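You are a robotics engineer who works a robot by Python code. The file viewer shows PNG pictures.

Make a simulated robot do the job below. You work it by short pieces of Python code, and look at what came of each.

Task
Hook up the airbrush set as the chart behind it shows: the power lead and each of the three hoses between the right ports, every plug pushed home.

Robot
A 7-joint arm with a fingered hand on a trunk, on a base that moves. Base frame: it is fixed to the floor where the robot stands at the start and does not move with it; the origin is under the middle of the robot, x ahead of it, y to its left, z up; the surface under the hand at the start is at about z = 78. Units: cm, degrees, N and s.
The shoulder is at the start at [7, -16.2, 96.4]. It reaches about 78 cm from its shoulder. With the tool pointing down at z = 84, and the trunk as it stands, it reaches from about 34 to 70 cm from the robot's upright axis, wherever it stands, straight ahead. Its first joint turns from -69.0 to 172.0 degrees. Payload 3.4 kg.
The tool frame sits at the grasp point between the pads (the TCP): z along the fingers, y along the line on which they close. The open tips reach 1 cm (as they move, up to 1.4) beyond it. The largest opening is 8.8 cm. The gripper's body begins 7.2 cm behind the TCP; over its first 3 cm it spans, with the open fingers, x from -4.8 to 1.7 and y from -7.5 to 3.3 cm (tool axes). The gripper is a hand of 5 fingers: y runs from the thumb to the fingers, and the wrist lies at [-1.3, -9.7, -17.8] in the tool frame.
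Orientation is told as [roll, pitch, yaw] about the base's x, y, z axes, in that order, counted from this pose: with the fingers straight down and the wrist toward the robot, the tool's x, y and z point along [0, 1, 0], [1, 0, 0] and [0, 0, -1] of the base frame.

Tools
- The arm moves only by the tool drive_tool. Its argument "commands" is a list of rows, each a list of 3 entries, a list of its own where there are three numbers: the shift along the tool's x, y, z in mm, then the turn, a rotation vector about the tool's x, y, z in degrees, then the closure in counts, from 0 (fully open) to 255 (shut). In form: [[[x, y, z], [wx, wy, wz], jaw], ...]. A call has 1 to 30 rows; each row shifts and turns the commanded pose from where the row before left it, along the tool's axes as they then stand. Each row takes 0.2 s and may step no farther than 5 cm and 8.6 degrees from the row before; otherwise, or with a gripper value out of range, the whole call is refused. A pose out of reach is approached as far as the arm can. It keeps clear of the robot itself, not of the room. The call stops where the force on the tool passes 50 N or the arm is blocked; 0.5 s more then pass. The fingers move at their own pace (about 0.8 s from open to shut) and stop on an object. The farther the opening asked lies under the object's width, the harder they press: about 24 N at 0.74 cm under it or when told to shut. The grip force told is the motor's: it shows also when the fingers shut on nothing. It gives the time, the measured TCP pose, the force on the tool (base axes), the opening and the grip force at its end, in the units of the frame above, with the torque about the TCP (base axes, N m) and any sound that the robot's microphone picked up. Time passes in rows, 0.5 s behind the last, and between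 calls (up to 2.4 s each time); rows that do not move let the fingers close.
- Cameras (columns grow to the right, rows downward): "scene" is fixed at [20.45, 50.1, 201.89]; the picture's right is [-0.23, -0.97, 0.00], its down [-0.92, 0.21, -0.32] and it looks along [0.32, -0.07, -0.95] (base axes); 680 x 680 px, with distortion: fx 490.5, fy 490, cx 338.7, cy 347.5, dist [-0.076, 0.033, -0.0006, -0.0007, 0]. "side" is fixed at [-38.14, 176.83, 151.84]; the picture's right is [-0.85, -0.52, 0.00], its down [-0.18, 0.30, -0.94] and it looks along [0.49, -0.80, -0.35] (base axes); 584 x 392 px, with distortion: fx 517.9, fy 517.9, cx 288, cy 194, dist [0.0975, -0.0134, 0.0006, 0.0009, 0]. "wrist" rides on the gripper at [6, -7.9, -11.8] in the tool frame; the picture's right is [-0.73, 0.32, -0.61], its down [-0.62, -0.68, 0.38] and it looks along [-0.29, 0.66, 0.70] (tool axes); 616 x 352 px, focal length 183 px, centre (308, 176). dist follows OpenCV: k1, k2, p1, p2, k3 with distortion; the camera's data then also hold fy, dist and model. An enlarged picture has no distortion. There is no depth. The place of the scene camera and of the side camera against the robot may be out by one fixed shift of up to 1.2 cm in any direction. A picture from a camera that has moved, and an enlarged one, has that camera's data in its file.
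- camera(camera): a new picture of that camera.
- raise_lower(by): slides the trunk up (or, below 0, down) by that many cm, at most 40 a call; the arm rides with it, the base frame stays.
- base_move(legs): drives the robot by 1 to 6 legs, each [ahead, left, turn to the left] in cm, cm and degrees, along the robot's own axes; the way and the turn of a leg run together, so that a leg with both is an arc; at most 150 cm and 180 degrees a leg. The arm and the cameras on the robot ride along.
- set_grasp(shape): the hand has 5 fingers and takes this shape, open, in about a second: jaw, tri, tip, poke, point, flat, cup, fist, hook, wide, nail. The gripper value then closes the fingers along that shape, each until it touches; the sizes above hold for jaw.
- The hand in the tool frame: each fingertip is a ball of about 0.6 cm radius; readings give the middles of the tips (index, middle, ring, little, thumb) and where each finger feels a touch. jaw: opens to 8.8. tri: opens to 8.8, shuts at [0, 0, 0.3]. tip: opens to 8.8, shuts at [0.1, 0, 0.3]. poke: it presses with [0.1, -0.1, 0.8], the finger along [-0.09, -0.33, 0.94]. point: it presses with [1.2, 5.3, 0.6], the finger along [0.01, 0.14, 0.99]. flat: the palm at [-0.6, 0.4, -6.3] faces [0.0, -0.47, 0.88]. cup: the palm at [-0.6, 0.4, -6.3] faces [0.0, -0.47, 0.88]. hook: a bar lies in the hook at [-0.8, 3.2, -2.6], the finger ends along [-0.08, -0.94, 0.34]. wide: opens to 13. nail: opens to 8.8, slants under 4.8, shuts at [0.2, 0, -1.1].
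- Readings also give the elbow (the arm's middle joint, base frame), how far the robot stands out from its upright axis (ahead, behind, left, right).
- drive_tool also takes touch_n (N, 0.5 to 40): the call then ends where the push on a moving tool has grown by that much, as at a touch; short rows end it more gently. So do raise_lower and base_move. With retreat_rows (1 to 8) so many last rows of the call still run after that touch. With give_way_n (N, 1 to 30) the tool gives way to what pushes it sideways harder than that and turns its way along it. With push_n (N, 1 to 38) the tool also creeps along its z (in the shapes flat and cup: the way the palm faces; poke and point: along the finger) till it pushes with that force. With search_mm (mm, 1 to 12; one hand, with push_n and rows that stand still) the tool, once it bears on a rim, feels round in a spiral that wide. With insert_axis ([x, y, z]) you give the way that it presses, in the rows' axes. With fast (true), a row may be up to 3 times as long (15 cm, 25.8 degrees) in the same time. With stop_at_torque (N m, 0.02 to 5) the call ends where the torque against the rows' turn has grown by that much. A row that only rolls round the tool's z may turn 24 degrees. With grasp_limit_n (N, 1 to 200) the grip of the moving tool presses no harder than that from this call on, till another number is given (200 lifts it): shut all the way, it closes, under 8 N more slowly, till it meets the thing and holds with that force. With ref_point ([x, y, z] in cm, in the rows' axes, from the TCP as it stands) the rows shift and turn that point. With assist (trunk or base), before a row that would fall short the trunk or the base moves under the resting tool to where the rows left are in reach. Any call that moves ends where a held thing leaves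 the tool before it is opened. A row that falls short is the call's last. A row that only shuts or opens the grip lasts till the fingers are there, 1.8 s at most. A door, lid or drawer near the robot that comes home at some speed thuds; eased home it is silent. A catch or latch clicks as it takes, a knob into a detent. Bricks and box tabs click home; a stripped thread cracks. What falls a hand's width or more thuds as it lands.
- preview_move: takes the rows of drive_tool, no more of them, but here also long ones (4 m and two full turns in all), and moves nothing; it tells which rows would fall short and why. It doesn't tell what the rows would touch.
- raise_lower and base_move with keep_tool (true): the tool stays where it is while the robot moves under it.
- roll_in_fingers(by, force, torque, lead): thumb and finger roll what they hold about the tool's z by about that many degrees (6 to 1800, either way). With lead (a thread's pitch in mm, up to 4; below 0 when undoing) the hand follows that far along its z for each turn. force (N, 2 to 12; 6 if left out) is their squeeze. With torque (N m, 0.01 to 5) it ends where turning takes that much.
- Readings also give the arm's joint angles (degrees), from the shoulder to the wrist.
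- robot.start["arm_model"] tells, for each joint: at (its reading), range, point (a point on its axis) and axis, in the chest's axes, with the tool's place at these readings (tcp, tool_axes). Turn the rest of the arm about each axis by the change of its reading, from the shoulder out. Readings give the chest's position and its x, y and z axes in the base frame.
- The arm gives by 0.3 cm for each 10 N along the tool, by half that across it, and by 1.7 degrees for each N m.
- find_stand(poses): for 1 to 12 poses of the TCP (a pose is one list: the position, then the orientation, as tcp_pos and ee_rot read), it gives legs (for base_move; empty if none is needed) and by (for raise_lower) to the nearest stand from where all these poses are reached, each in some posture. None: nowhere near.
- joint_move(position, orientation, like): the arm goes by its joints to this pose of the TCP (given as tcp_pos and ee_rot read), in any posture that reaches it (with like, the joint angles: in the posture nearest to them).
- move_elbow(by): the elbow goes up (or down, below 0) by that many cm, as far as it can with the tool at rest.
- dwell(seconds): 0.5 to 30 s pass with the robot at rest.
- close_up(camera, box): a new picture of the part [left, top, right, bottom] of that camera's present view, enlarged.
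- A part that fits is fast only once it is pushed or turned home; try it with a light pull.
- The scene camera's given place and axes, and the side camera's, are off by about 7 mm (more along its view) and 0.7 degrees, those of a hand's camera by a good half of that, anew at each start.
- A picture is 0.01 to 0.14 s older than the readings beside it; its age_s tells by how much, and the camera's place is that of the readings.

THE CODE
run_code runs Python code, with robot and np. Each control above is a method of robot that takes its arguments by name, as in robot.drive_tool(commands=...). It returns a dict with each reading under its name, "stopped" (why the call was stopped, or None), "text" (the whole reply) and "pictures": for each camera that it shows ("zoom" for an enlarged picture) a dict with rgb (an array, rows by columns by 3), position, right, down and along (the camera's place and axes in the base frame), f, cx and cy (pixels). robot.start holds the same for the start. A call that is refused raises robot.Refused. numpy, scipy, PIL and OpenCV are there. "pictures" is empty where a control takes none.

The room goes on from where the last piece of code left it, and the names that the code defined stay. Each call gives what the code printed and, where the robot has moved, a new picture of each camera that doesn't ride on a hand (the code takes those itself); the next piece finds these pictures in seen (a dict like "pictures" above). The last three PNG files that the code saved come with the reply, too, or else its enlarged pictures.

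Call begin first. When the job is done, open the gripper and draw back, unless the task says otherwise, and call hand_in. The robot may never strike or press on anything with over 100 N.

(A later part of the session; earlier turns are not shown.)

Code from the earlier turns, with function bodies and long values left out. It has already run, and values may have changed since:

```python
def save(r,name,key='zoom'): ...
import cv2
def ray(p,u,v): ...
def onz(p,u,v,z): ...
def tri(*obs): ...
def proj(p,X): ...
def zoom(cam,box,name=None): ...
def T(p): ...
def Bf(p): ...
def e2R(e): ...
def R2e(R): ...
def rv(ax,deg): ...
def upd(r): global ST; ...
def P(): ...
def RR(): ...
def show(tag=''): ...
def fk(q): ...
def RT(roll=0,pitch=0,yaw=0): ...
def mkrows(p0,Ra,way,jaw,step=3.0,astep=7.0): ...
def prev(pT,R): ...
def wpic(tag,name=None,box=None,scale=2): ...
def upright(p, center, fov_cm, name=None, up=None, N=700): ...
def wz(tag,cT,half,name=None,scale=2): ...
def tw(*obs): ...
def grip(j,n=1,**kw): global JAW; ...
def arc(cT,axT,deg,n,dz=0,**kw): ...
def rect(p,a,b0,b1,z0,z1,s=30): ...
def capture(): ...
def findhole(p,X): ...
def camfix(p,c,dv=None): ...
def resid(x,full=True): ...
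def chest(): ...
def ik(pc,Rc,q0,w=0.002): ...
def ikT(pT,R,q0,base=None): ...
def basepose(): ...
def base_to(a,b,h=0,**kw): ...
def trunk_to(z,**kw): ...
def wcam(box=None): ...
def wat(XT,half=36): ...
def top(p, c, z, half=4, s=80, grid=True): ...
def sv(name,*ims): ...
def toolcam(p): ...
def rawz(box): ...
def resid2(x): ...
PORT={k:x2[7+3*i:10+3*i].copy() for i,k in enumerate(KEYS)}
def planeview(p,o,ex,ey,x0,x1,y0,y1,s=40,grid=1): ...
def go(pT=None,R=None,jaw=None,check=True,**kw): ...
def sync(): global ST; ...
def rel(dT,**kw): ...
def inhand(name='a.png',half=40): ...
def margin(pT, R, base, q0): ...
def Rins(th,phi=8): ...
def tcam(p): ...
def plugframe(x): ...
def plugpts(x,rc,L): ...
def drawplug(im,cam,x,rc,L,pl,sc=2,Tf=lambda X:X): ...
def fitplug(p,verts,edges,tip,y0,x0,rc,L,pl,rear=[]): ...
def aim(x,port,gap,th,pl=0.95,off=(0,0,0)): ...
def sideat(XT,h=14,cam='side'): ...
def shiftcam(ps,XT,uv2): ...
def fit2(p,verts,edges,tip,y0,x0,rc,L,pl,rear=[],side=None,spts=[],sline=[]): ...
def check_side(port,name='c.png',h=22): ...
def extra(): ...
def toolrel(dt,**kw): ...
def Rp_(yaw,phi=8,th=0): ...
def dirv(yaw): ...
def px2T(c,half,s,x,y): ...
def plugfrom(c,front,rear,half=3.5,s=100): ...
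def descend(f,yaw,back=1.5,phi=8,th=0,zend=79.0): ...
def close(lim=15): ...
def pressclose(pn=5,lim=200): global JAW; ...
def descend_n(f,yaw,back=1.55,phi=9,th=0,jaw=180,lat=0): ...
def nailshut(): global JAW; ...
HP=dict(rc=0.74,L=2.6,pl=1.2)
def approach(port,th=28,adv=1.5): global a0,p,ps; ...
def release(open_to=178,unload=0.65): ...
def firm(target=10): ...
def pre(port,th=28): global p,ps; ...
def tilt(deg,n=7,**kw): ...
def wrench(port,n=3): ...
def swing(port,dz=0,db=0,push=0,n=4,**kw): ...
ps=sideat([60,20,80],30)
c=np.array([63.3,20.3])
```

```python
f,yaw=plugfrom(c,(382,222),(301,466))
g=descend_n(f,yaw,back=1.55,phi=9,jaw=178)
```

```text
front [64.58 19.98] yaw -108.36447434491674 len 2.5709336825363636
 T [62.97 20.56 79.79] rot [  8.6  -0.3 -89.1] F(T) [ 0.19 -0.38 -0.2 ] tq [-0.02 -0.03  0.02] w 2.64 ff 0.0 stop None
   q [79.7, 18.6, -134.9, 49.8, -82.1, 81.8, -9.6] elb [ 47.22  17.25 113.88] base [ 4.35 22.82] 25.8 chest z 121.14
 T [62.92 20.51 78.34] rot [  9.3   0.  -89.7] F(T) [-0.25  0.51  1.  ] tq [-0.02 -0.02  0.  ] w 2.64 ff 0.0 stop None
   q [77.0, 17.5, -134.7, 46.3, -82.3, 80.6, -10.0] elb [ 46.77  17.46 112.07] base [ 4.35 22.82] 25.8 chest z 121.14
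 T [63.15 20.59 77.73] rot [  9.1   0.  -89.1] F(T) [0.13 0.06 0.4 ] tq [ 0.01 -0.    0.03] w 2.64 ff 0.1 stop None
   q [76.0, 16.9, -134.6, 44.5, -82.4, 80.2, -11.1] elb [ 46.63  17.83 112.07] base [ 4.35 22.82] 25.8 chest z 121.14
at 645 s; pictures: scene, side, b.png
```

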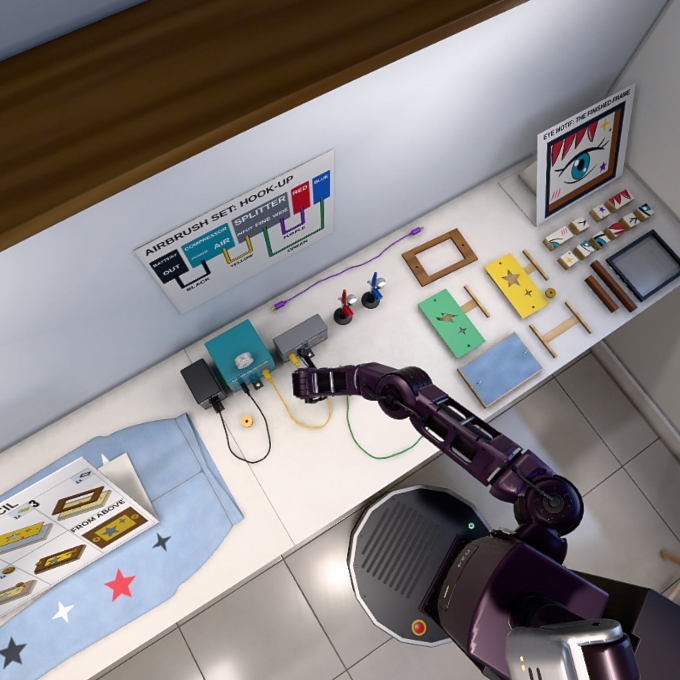

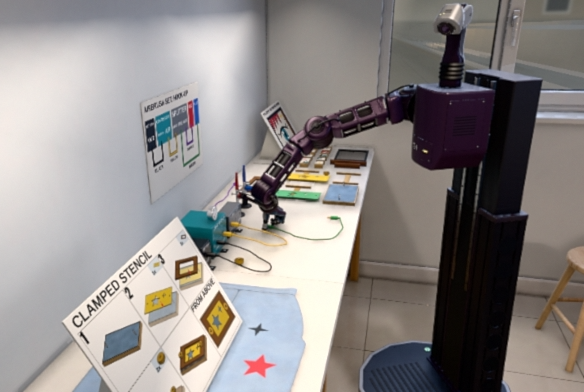

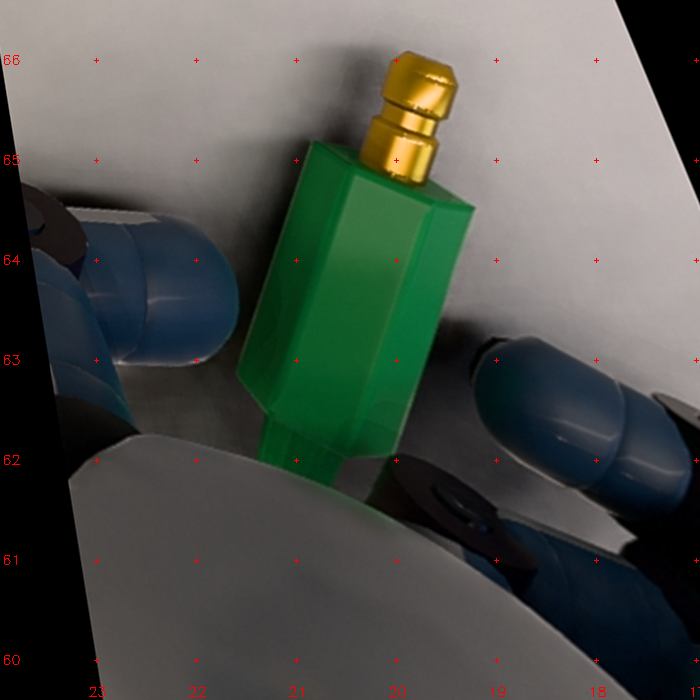

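```python
sync();rel(0.12*dirv(yaw),step=0.1)
nailshut();firm(10)
p=inhand()
```

```text
T [63.25 20.53 77.82] rot [  9.1   0.  -89.1] F(T) [ 1.24  0.53 -1.2 ] tq [-0.02 -0.03 -0.01] w 2.64 ff 0.1 stop None
   q [75.9, 16.8, -134.5, 44.0, -82.3, 80.3, -11.5] elb [ 46.63  17.83 112.07] base [ 4.35 22.82] 25.8 chest z 121.14
 T [63.17 20.51 77.55] rot [  9.1   0.1 -89.1] F(T) [-1.15 -0.87  6.  ] tq [-0.03  0.01  0.04] w 2.72 ff 0.1 stop None
   q [75.0, 16.3, -134.4, 42.2, -82.3, 80.1, -12.3] elb [ 46.54  18.1  111.27] base [ 4.35 22.82] 25.8 chest z 121.14
   mean force: [-0.16, 0.2, 2.31]
   fingertips: [[0.12, 1.98, -1.06], [-0.67, -0.36, -4.02], [-2.12, -0.52, -4.6], [-3.11, -0.74, -5.19], [0.07, -1.91, -1.22]]
   touch: [[-0.25, 1.58, -0.49], -, -, -, [-0.15, -1.5, -0.43]]
 T [63.14 20.5  77.42] rot [  9.1   0.1 -89.1] F(T) [-0.55  1.78  2.9 ] tq [ 0.01 -0.03  0.  ] w 1.07 ff 5.2 stop None
   q [74.9, 16.3, -134.4, 42.3, -82.3, 80.1, -12.2] elb [ 46.54  18.1  111.27] base [ 4.35 22.82] 25.8 chest z 121.13
   mean force: [-0.29, 0.37, 2.44]
   fingertips: [[0.32, 0.88, -1.13], [-0.74, -0.32, -4.67], [-2.1, -0.53, -5.15], [-2.9, -0.68, -5.71], [0.25, -1.37, -1.19]]
   touch: [[0.3, 0.58, -1.2], -, -, -, [0.06, -0.9, -0.97]]
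 T [63.23 20.48 79.  ] rot [  9.1   0.  -89.1] F(T) [-0.06  0.13  0.7 ] tq [ 0.04  0.04 -0.04] w 1.09 ff 2.7 stop None
   q [78.0, 18.1, -134.5, 47.4, -82.7, 80.9, -10.2] elb [ 47.39  17.46 112.99] base [ 4.35 22.82] 25.8 chest z 121.15
   mean force: [-0.17, -0.28, 0.09]
   fingertips: [[0.32, 0.88, -1.13], [-0.66, -0.27, -4.62], [-2.1, -0.53, -5.15], [-3.09, -0.54, -5.72], [0.25, -1.37, -1.19]]
   touch: [[0.3, 0.56, -1.22], -, -, -, [0.21, -0.94, -1.1]]
 T [63.22 20.5  78.98] rot [  9.1   0.  -89.1] F(T) [-0.44  0.26 -0.3 ] tq [ 0.01  0.02 -0.03] w 1.07 ff 3.6 stop None
   q [77.9, 18.1, -134.5, 47.4, -82.6, 80.9, -10.2] elb [ 47.07  17.51 112.89] base [ 4.35 22.82] 25.8 chest z 121.15
   mean force: [-0.07, 0.26, -0.17]
   fingertips: [[0.32, 0.88, -1.13], [-0.68, -0.35, -4.49], [-2.1, -0.53, -5.15], [-3.09, -0.54, -5.72], [0.25, -1.37, -1.19]]
   touch: [[0.26, 0.7, -1.17], -, -, -, [0.2, -0.94, -1.16]]
 T [63.22 20.5  78.98] rot [  9.1   0.  -89.1] F(T) [ 0.79 -0.48  0.7 ] tq [-0.02  0.01  0.01] w 0.92 ff 4.5 stop None
   q [77.9, 18.0, -134.5, 47.4, -82.6, 80.9, -10.2] elb [ 47.07  17.51 112.89] base [ 4.35 22.82] 25.8 chest z 121.15
   mean force: [0.08, 0.34, -0.26]
   fingertips: [[0.29, 0.84, -1.09], [-0.68, -0.26, -4.76], [-2.06, -0.45, -5.42], [-3.12, -0.47, -5.77], [0.24, -1.37, -1.1]]
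   touch: [[0.19, 0.41, -1.24], -, -, -, [0.12, -1.02, -0.97]]
 T [63.22 20.5  78.98] rot [  9.1   0.  -89.1] F(T) [0.19 0.25 0.1 ] tq [ 0.   -0.02  0.03] w 0.76 ff 6.1 stop None
   q [77.9, 18.1, -134.5, 47.4, -82.6, 80.9, -10.2] elb [ 47.07  17.51 112.89] base [ 4.35 22.82] 25.8 chest z 121.15
   mean force: [0.13, 0.04, 0.1]
   fingertips: [[0.25, 0.79, -1.01], [-0.71, -0.21, -4.92], [-2.18, -0.39, -5.51], [-3.15, -0.46, -5.92], [0.24, -1.37, -1.1]]
   touch: [[0.28, 0.48, -1.14], -, -, -, [0.18, -0.88, -1.06]]
 T [63.22 20.5  78.98] rot [  9.1   0.  -89.1] F(T) [ 0.41 -0.35 -1.8 ] tq [0.04 0.02 0.  ] w 0.72 ff 8.0 stop None
   q [77.9, 18.1, -134.5, 47.4, -82.6, 80.9, -10.2] elb [ 47.07  17.51 112.89] base [ 4.35 22.82] 25.8 chest z 121.15
   mean force: [-0.1, 0.3, -0.29]
   fingertips: [[0.25, 0.79, -1.01], [-0.71, -0.21, -4.92], [-2.18, -0.39, -5.51], [-3.15, -0.46, -5.92], [0.11, -1.28, -1.09]]
   touch: [[0.3, 0.36, -1.13], -, -, -, [0.16, -0.88, -1.02]]
 T [63.22 20.5  78.98] rot [  9.1   0.  -89.1] F(T) [-0.41  0.35 -0.4 ] tq [-0.    0.02  0.03] w 0.66 ff 9.5 stop None
   q [77.9, 18.1, -134.5, 47.4, -82.6, 80.9, -10.2] elb [ 47.07  17.51 112.89] base [ 4.35 22.82] 25.8 chest z 121.15
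   mean force: [-0.01, 0.13, -0.17]
   fingertips: [[0.54, 0.78, -1.01], [-0.71, -0.21, -4.92], [-2.18, -0.39, -5.51], [-3.15, -0.46, -5.92], [0.12, -1.3, -1.15]]
   touch: [[0.37, 0.52, -1.07], -, -, -, [0.13, -0.85, -0.92]]
 T [63.22 20.5  78.98] rot [  9.1   0.  -89.1] F(T) [ 0.98  0.09 -0.4 ] tq [-0.04 -0.03 -0.02] w 0.67 ff 10.2 stop None
   q [77.9, 18.1, -134.5, 47.4, -82.6, 80.9, -10.2] elb [ 47.07  17.51 112.89] base [ 4.35 22.82] 25.8 chest z 121.15
   mean force: [-0.08, -0.17, -0.36]
   fingertips: [[0.32, 0.8, -0.97], [-0.71, -0.21, -4.92], [-2.18, -0.39, -5.51], [-3.15, -0.46, -5.92], [0.23, -1.25, -1.15]]
   touch: [[0.32, 0.45, -1.1], -, -, -, [0.15, -0.89, -1.04]]
at 655 s; pictures: scene, side, a.png
```

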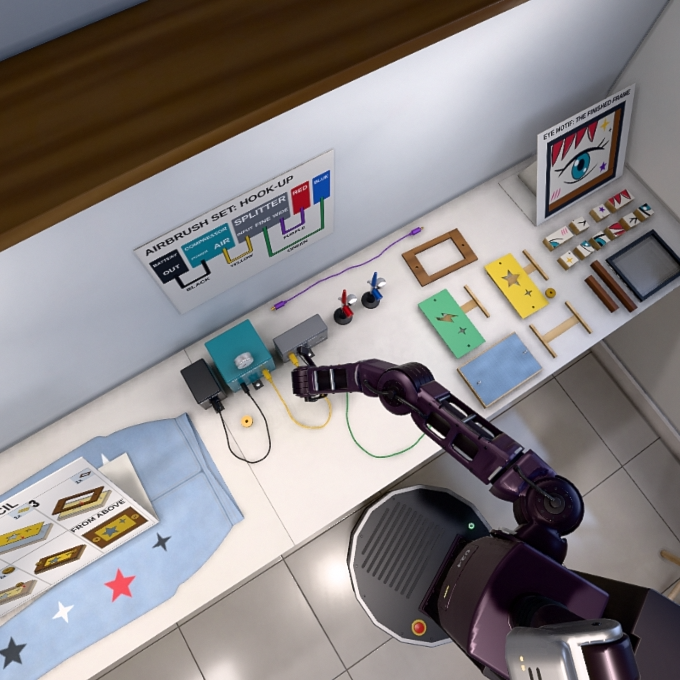

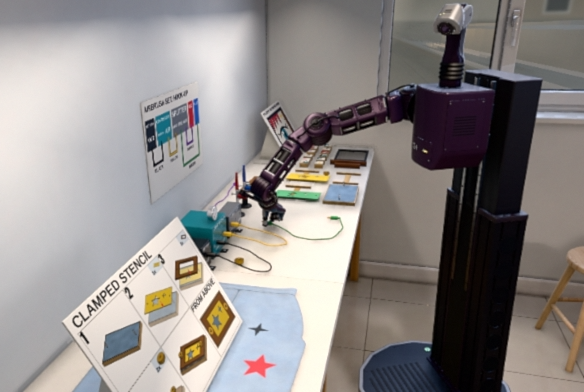

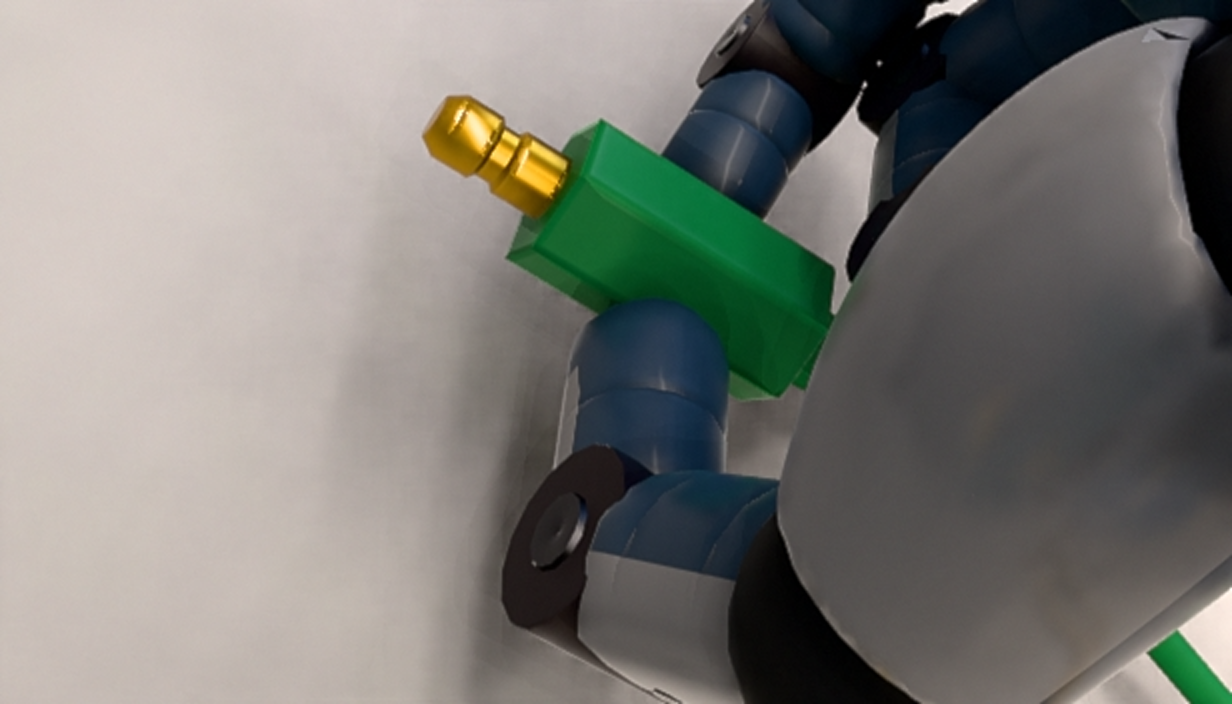

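```python
sync();go([64,22.5,83],Rp_(-95,9,22),step=0.8,astep=4,touch_n=5)
base_to(8,28,26,keep_tool=True)
trunk_to(119,keep_tool=True)
sync();go([65.5,24.1,82.5],Rp_(270,9,28),step=0.8,astep=3,touch_n=5);extra()
sync();p=inhand();ps=check_side('FINE')
```

```text
T [63.97 22.48 82.93] rot [  9.2  22.1 -76. ] F(T) [0.22 0.03 0.2 ] tq [ 0.    0.   -0.02] w 0.66 ff 10.8 stop None
   q [87.7, 37.0, -127.3, 77.3, -95.9, 64.4, -8.8] elb [ 48.25   7.91 118.38] base [ 4.35 22.82] 25.8 chest z 121.38
base T [63.94 22.52 82.94] rot [  9.2  22.1 -75.9] F(T) [-0.6  0.1  0.5] tq [ 0.04  0.02 -0.01] w 0.66 ff 10.8 stop None
   q [90.6, 47.6, -130.7, 92.6, -103.7, 63.5, -2.2] elb [ 51.09   7.2  119.68] base [ 7.53 28.39] 26.4 chest z 121.41
trunk T [63.93 22.64 83.03] rot [  9.2  22.1 -75.9] F(T) [ 0.65 -1.18  0.2 ] tq [-0.01  0.01  0.02] w 0.66 ff 9.9 stop None
   q [95.0, 49.1, -131.3, 95.8, -102.1, 66.0, -2.7] elb [ 50.44   6.92 118.48] base [ 7.53 28.38] 26.4 chest z 118.76
 T [65.39 24.05 82.45] rot [  9.1  28.1 -71.2] F(T) [-0.25  0.51  0.7 ] tq [ 0.02 -0.02  0.03] w 0.66 ff 10.7 stop None
   q [94.3, 51.1, -127.9, 93.8, -101.0, 61.9, -11.1] elb [ 50.72   5.63 117.23] base [ 7.53 28.38] 26.4 chest z 117.45
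   fingertips: [[0.32, 0.8, -0.97], [-0.71, -0.21, -4.92], [-2.18, -0.39, -5.51], [-3.15, -0.46, -5.92], [0.2, -1.24, -1.28]]
   touch: [[0.36, 0.42, -1.11], -, -, -, [0.28, -0.86, -1.19]]
at 663 s; pictures: scene, side, a.png, c.png
```

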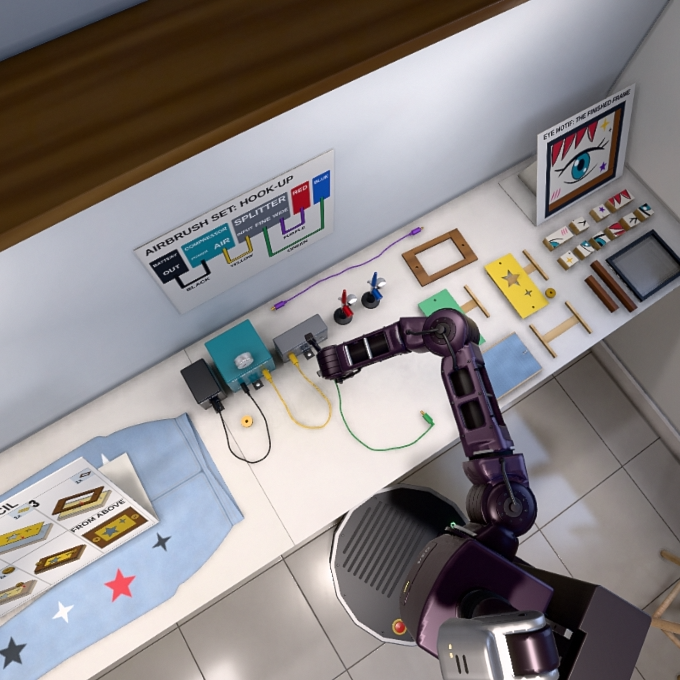

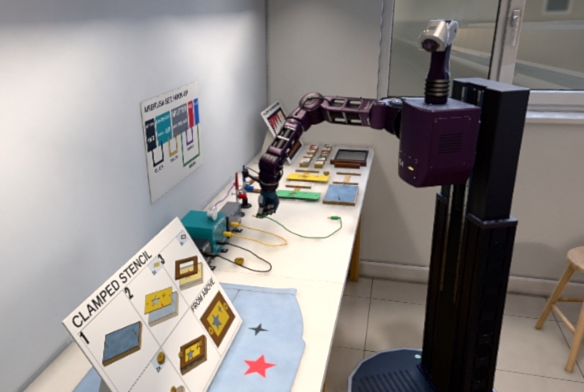

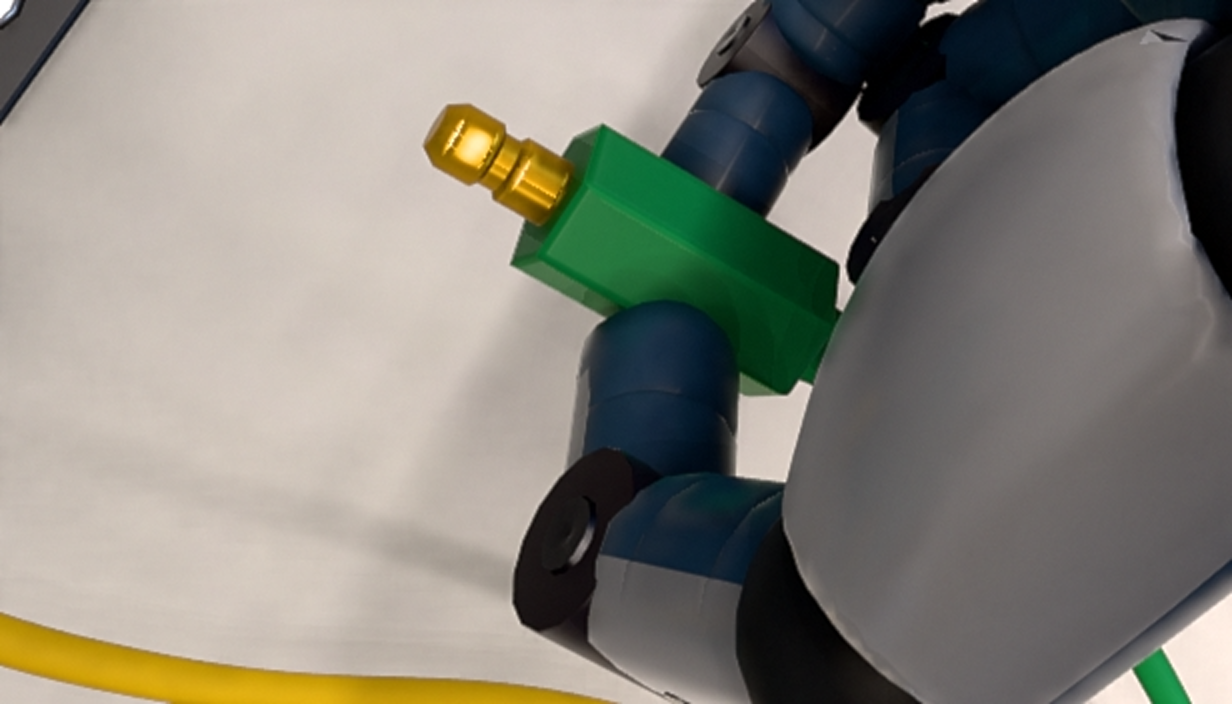

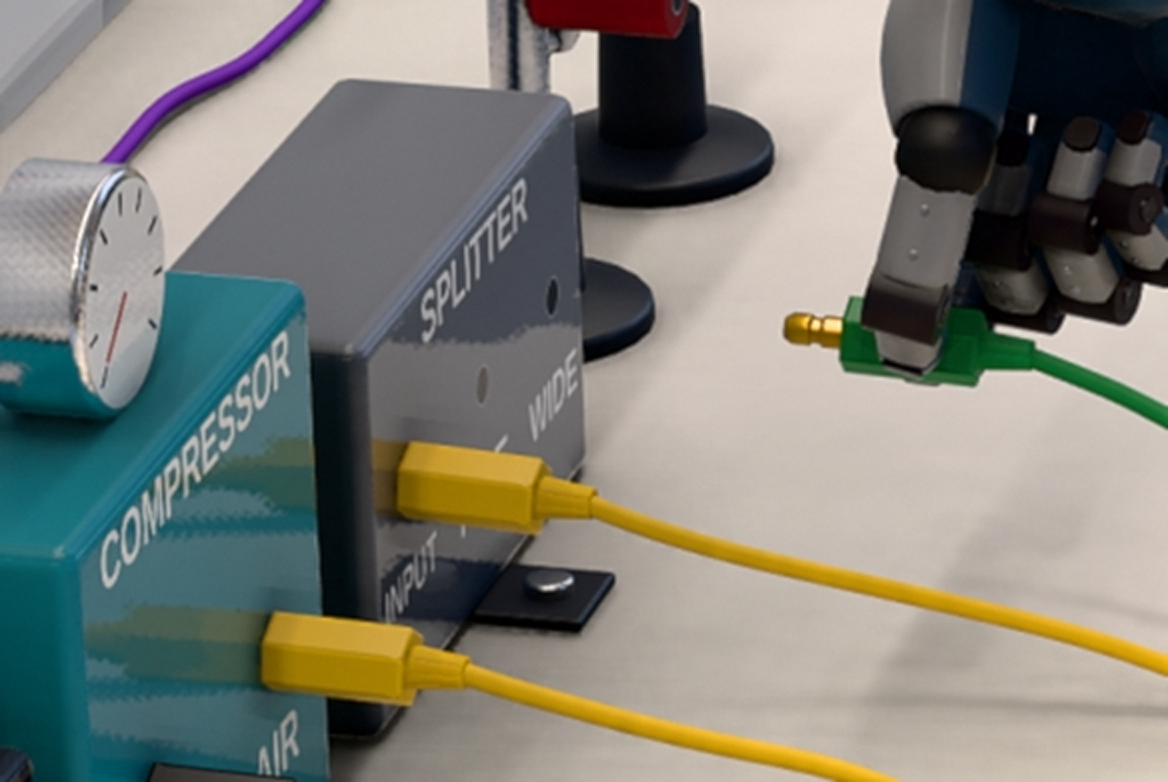

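```python
obs=dict(verts=[(603,124),(586,181),(540,254),(511,263),(525,224),(571,141)],edges=[(700,181),(780,228),(560,290),(600,312),(700,247),(600,288)],tip=(436,132),rear=[(838,263),(787,394),(746,393)])
XP=fit2(p,y0=-0.22,x0=[1.8,-0.3,-1,0,5],**HP,**obs,side=shiftcam(ps,PORT['FINE'],(483,384)),sline=[(800,328),(1015,352)])
```

```text
side shift cm [-0.04 -0.12]
fit [ 1.65 -0.37 -1.04 -4.23  7.95 18.15] cost 21.6 tip(T) [68.19 23.87 83.82] dir [1.   0.05 0.05]
at 663 s; pictures: b.png
```

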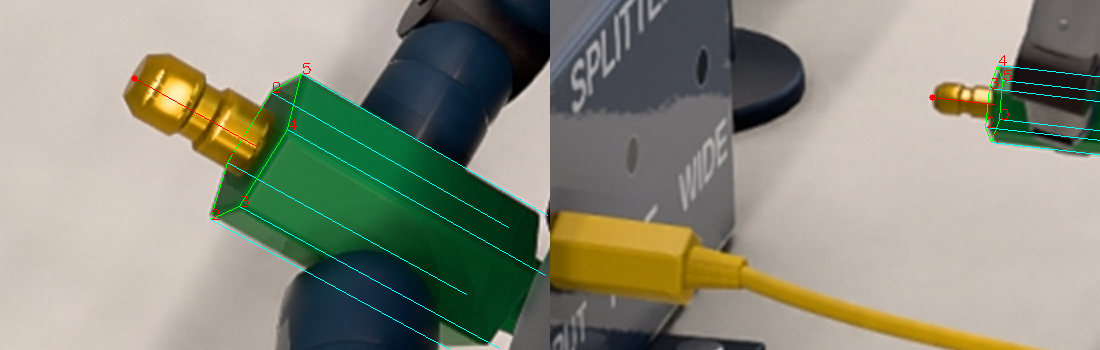

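```python
pre('FINE')
```

```text
[69.19 25.17 81.27]
 T [69.   25.22 81.35] rot [  5.6  28.3 -75.5] F(T) [-0.28  0.73  0.4 ] tq [-0.03  0.02 -0.02] w 0.65 ff 11.0 stop None
   q [88.9, 45.4, -122.7, 77.8, -92.2, 63.1, -21.0] elb [ 51.21   8.9  115.26] base [ 7.53 28.38] 26.4 chest z 117.34
   fingertips: [[0.32, 0.8, -0.97], [-0.71, -0.21, -4.92], [-2.18, -0.39, -5.51], [-3.15, -0.46, -5.92], [0.09, -1.34, -1.11]]
   touch: [[0.31, 0.46, -1.12], -, -, -, [0.28, -0.86, -1.13]]
at 665 s; pictures: scene, side, a.png, c.png
```

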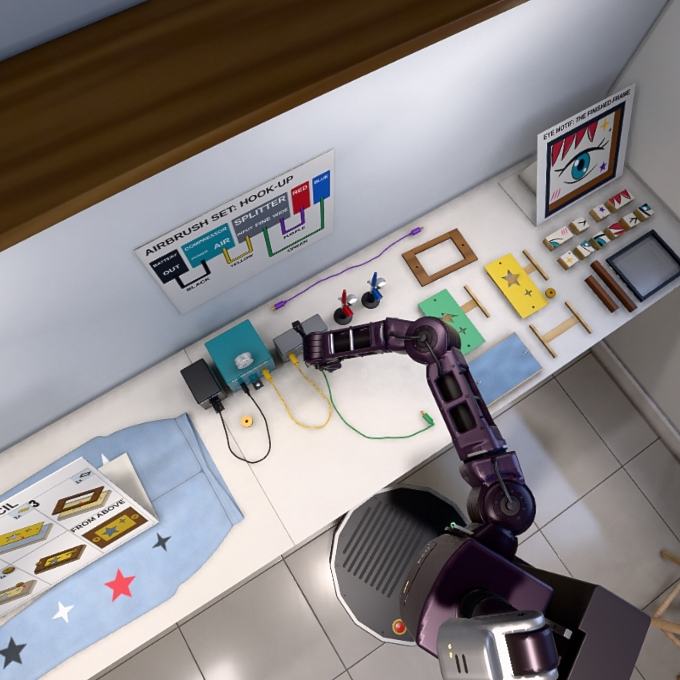

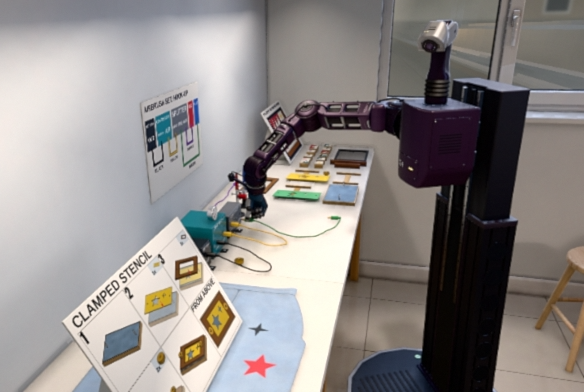

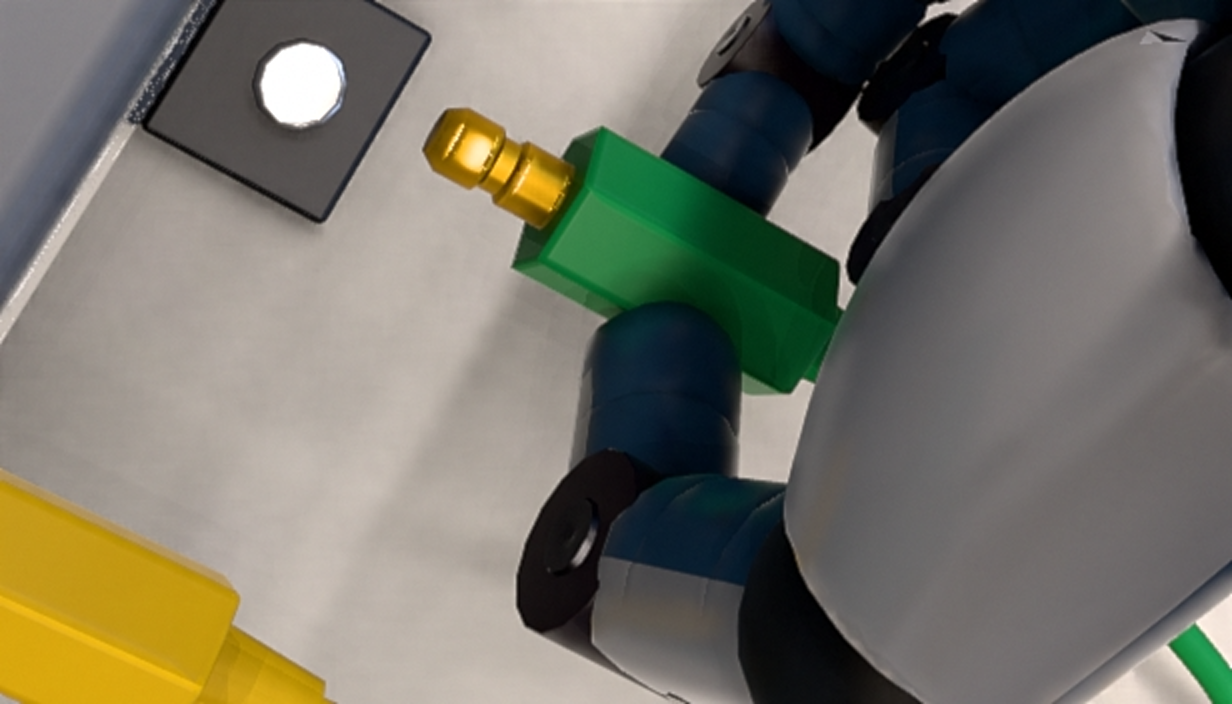

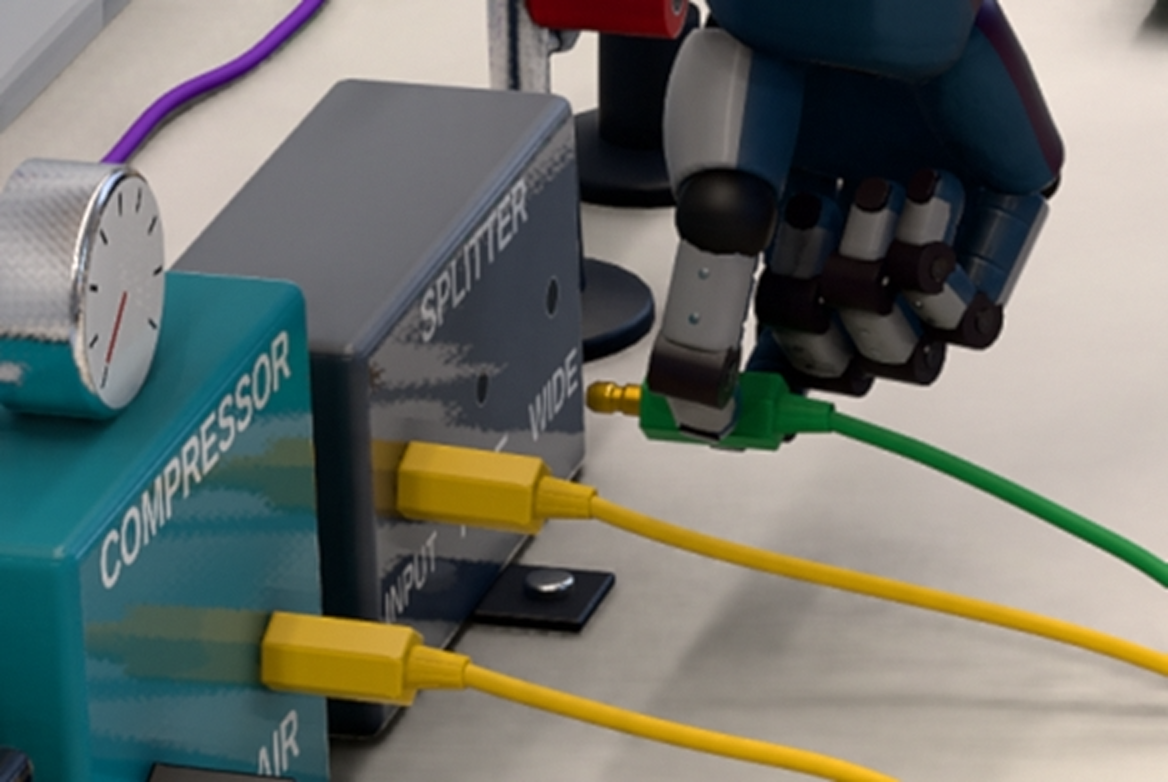

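```python
obs=dict(verts=[(604,126),(587,183),(541,257),(513,266),(526,227),(572,143)],edges=[(700,182),(780,228),(560,292),(600,314),(700,248),(600,290)],tip=(436,136),rear=[(839,262),(789,393),(748,392)])
XP=fit2(p,y0=-0.2,x0=list(XP[:5]),**HP,**obs,side=shiftcam(ps,PORT['FINE'],(483,385)),sline=[(602,396),(815,416)])
approach('FINE')
```

```text
side shift cm [-0.04 -0.1 ]
fit [ 1.6  -0.33 -0.96 -4.91  7.68 18.37] cost 19.3 tip(T) [71.87 24.86 82.5 ] dir [1.   0.01 0.01]
[70.72 25.17 81.37]
 T [70.62 25.18 81.26] rot [  5.2  27.8 -76.3] F(T) [-1.26  0.33  0.  ] tq [-0.01 -0.02  0.02] w 0.66 ff 10.6 stop None
   q [87.8, 43.5, -121.6, 71.8, -89.8, 64.0, -25.1] elb [ 51.56   9.95 115.02] base [ 7.53 28.38] 26.4 chest z 117.34
at [ 0.01 -0.03 -0.04]
 T [70.71 25.11 81.41] rot [  4.8  28.1 -76.6] F(T) [0.35 0.09 0.  ] tq [-0.01 -0.03  0.02] w 0.66 ff 10.1 stop None
   q [87.5, 43.3, -121.2, 70.6, -88.9, 64.2, -26.4] elb [ 51.49   9.94 114.91] base [ 7.53 28.38] 26.4 chest z 117.34
 T [71.86 25.19 81.26] rot [  4.9  28.1 -76.5] F(T) [-2.81  0.44  0.9 ] tq [-0.02 -0.03 -0.01] w 0.54 ff 23.9 stop stopped in row 14: the force on the tool changed by as much as was asked; the commanded pose now lies on the row's line, as far along as the tool got
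   q [86.4, 41.8, -120.4, 66.2, -87.6, 64.4, -29.4] elb [ 51.69  10.7  114.39] base [ 7.53 28.38] 26.4 chest z 117.34
   fingertips: [[0.29, 0.71, -1.07], [-0.71, -0.21, -4.92], [-2.18, -0.39, -5.51], [-3.15, -0.46, -5.92], [0.1, -1.12, -1.18]]
   touch: [[0.27, 0.38, -1.07], -, -, -, [0.12, -0.88, -1.15]]
   stopped in row 14: the force on the tool changed by as much as was asked; the commanded pose now lies on the row's line, as far along as the tool got
adv 1.1282565190955012
at 671 s; pictures: scene, side, b.png, a.png, c.png
```

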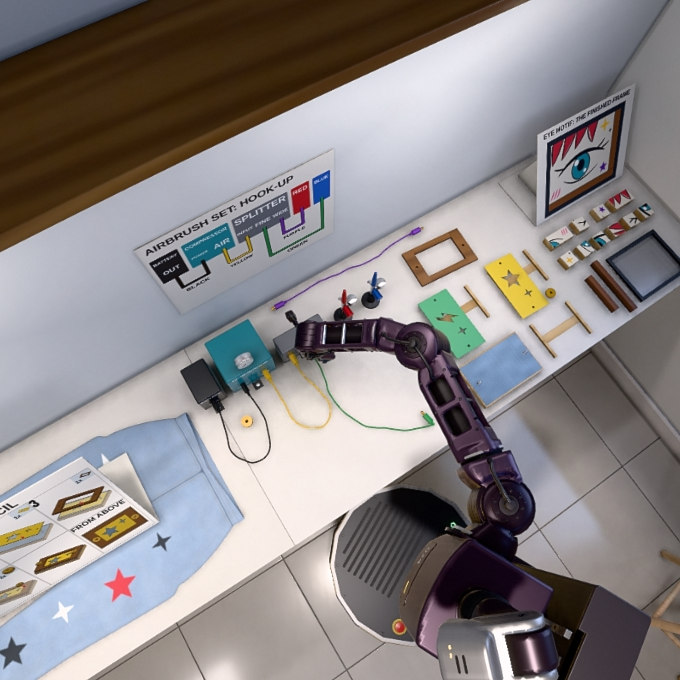

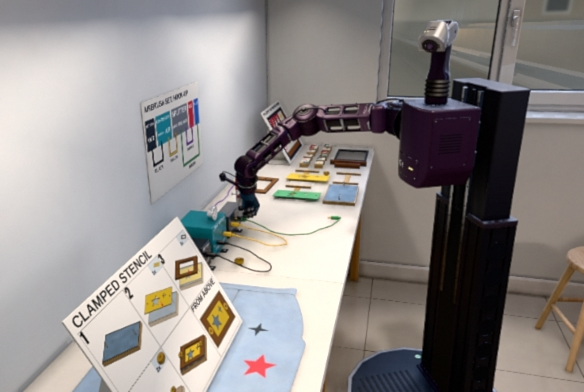

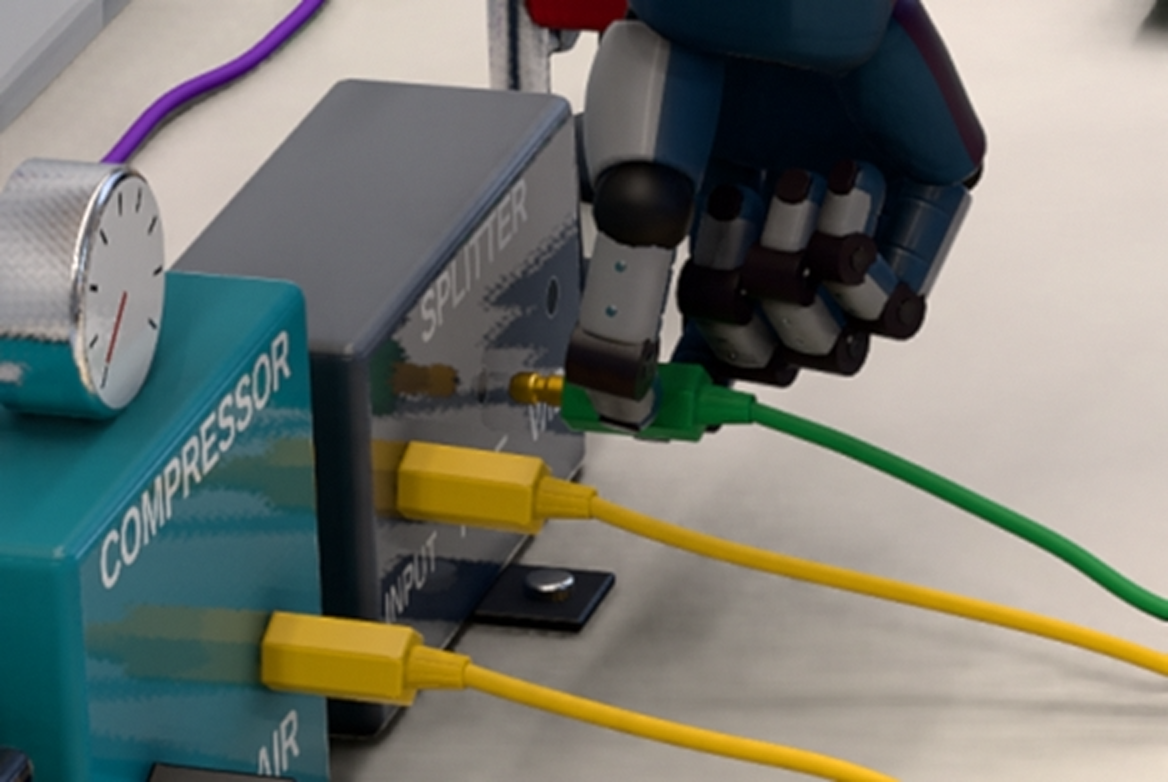

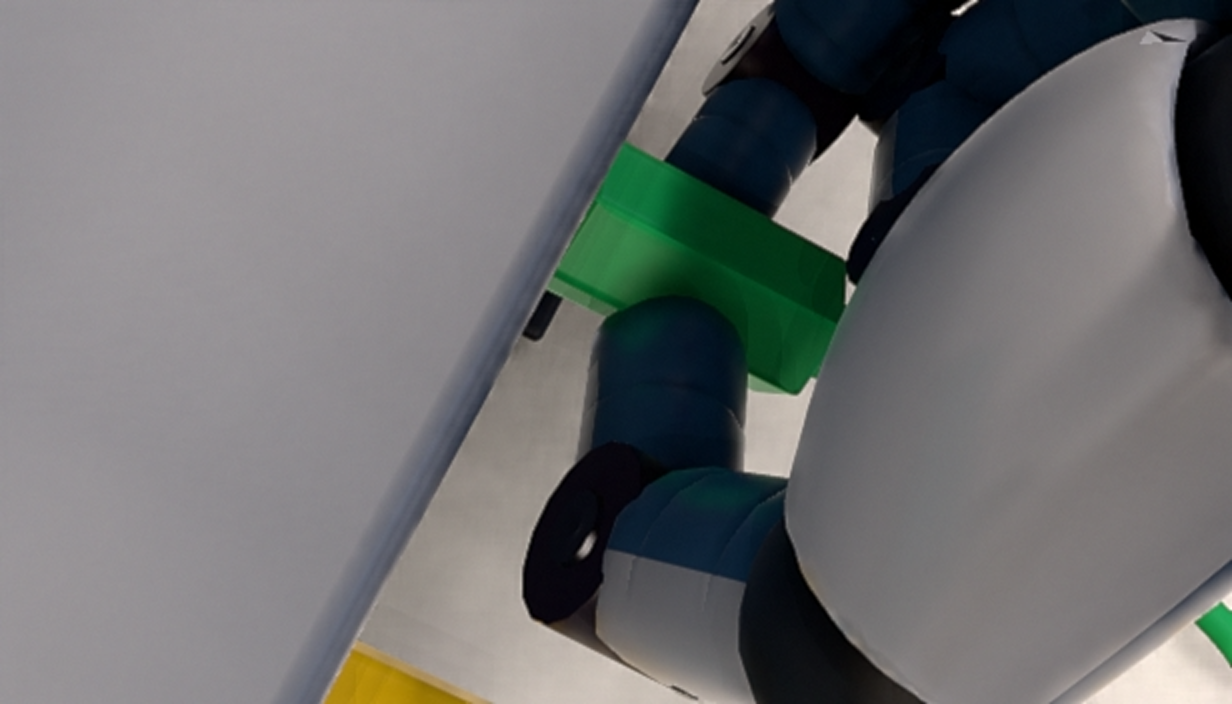

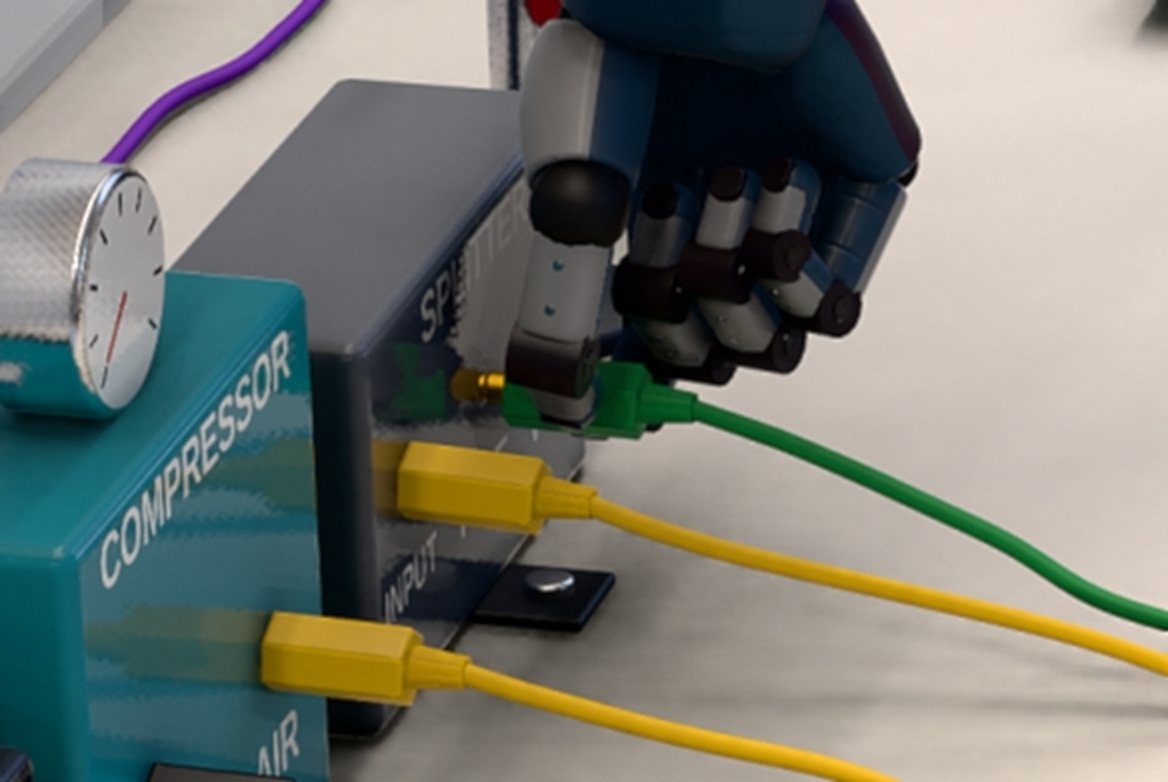

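```python
tilt(5)
rel([1.5,0,0],step=0.1,touch_n=17,hold=2);extra()
wrench('FINE')
p=inhand();ps=check_side('FINE')
```

```text
T [71.9  25.23 81.4 ] rot [  9.6  28.1 -76.4] F(T) [-3.68  1.59 -0.5 ] tq [-0.04 -0.01  0.02] w 0.54 ff 24.0 stop None
   q [87.5, 42.8, -122.0, 71.1, -93.0, 62.0, -20.7] elb [ 51.61  10.27 114.61] base [ 7.53 28.38] 26.4 chest z 117.29
   mean force: [-3.36, 0.4, 0.2]
   fingertips: [[0.36, 0.7, -0.97], [-0.71, -0.21, -4.92], [-2.15, -0.31, -5.51], [-3.15, -0.46, -5.92], [0.28, -1.22, -1.2]]
   touch: [[0.33, 0.47, -1.14], -, -, -, [0.24, -0.89, -1.1]]
 T [72.69 25.11 81.37] rot [  9.8  28.1 -76.5] F(T) [-17.11   3.46   0.7 ] tq [-0.02 -0.13 -0.1 ] w 0.54 ff 24.1 stop None
   q [86.4, 41.4, -121.1, 66.6, -91.4, 62.1, -23.9] elb [ 51.87  11.11 114.34] base [ 7.52 28.39] 26.4 chest z 117.25
   mean force: [-17.51, -3.16, 0.63]
   fingertips: [[0.36, 0.7, -0.97], [-0.71, -0.21, -4.92], [-2.15, -0.31, -5.51], [-3.15, -0.46, -5.92], [-0.01, -1.18, -1.17]]
   touch: [[0.35, 0.51, -1.09], -, -, -, [0.06, -0.77, -1.22]]
   heard: snap
F [-17.23   2.88   0.78] couple [0.012, 0.038, -0.091]
at 679 s; pictures: scene, side, a.png, c.png
```

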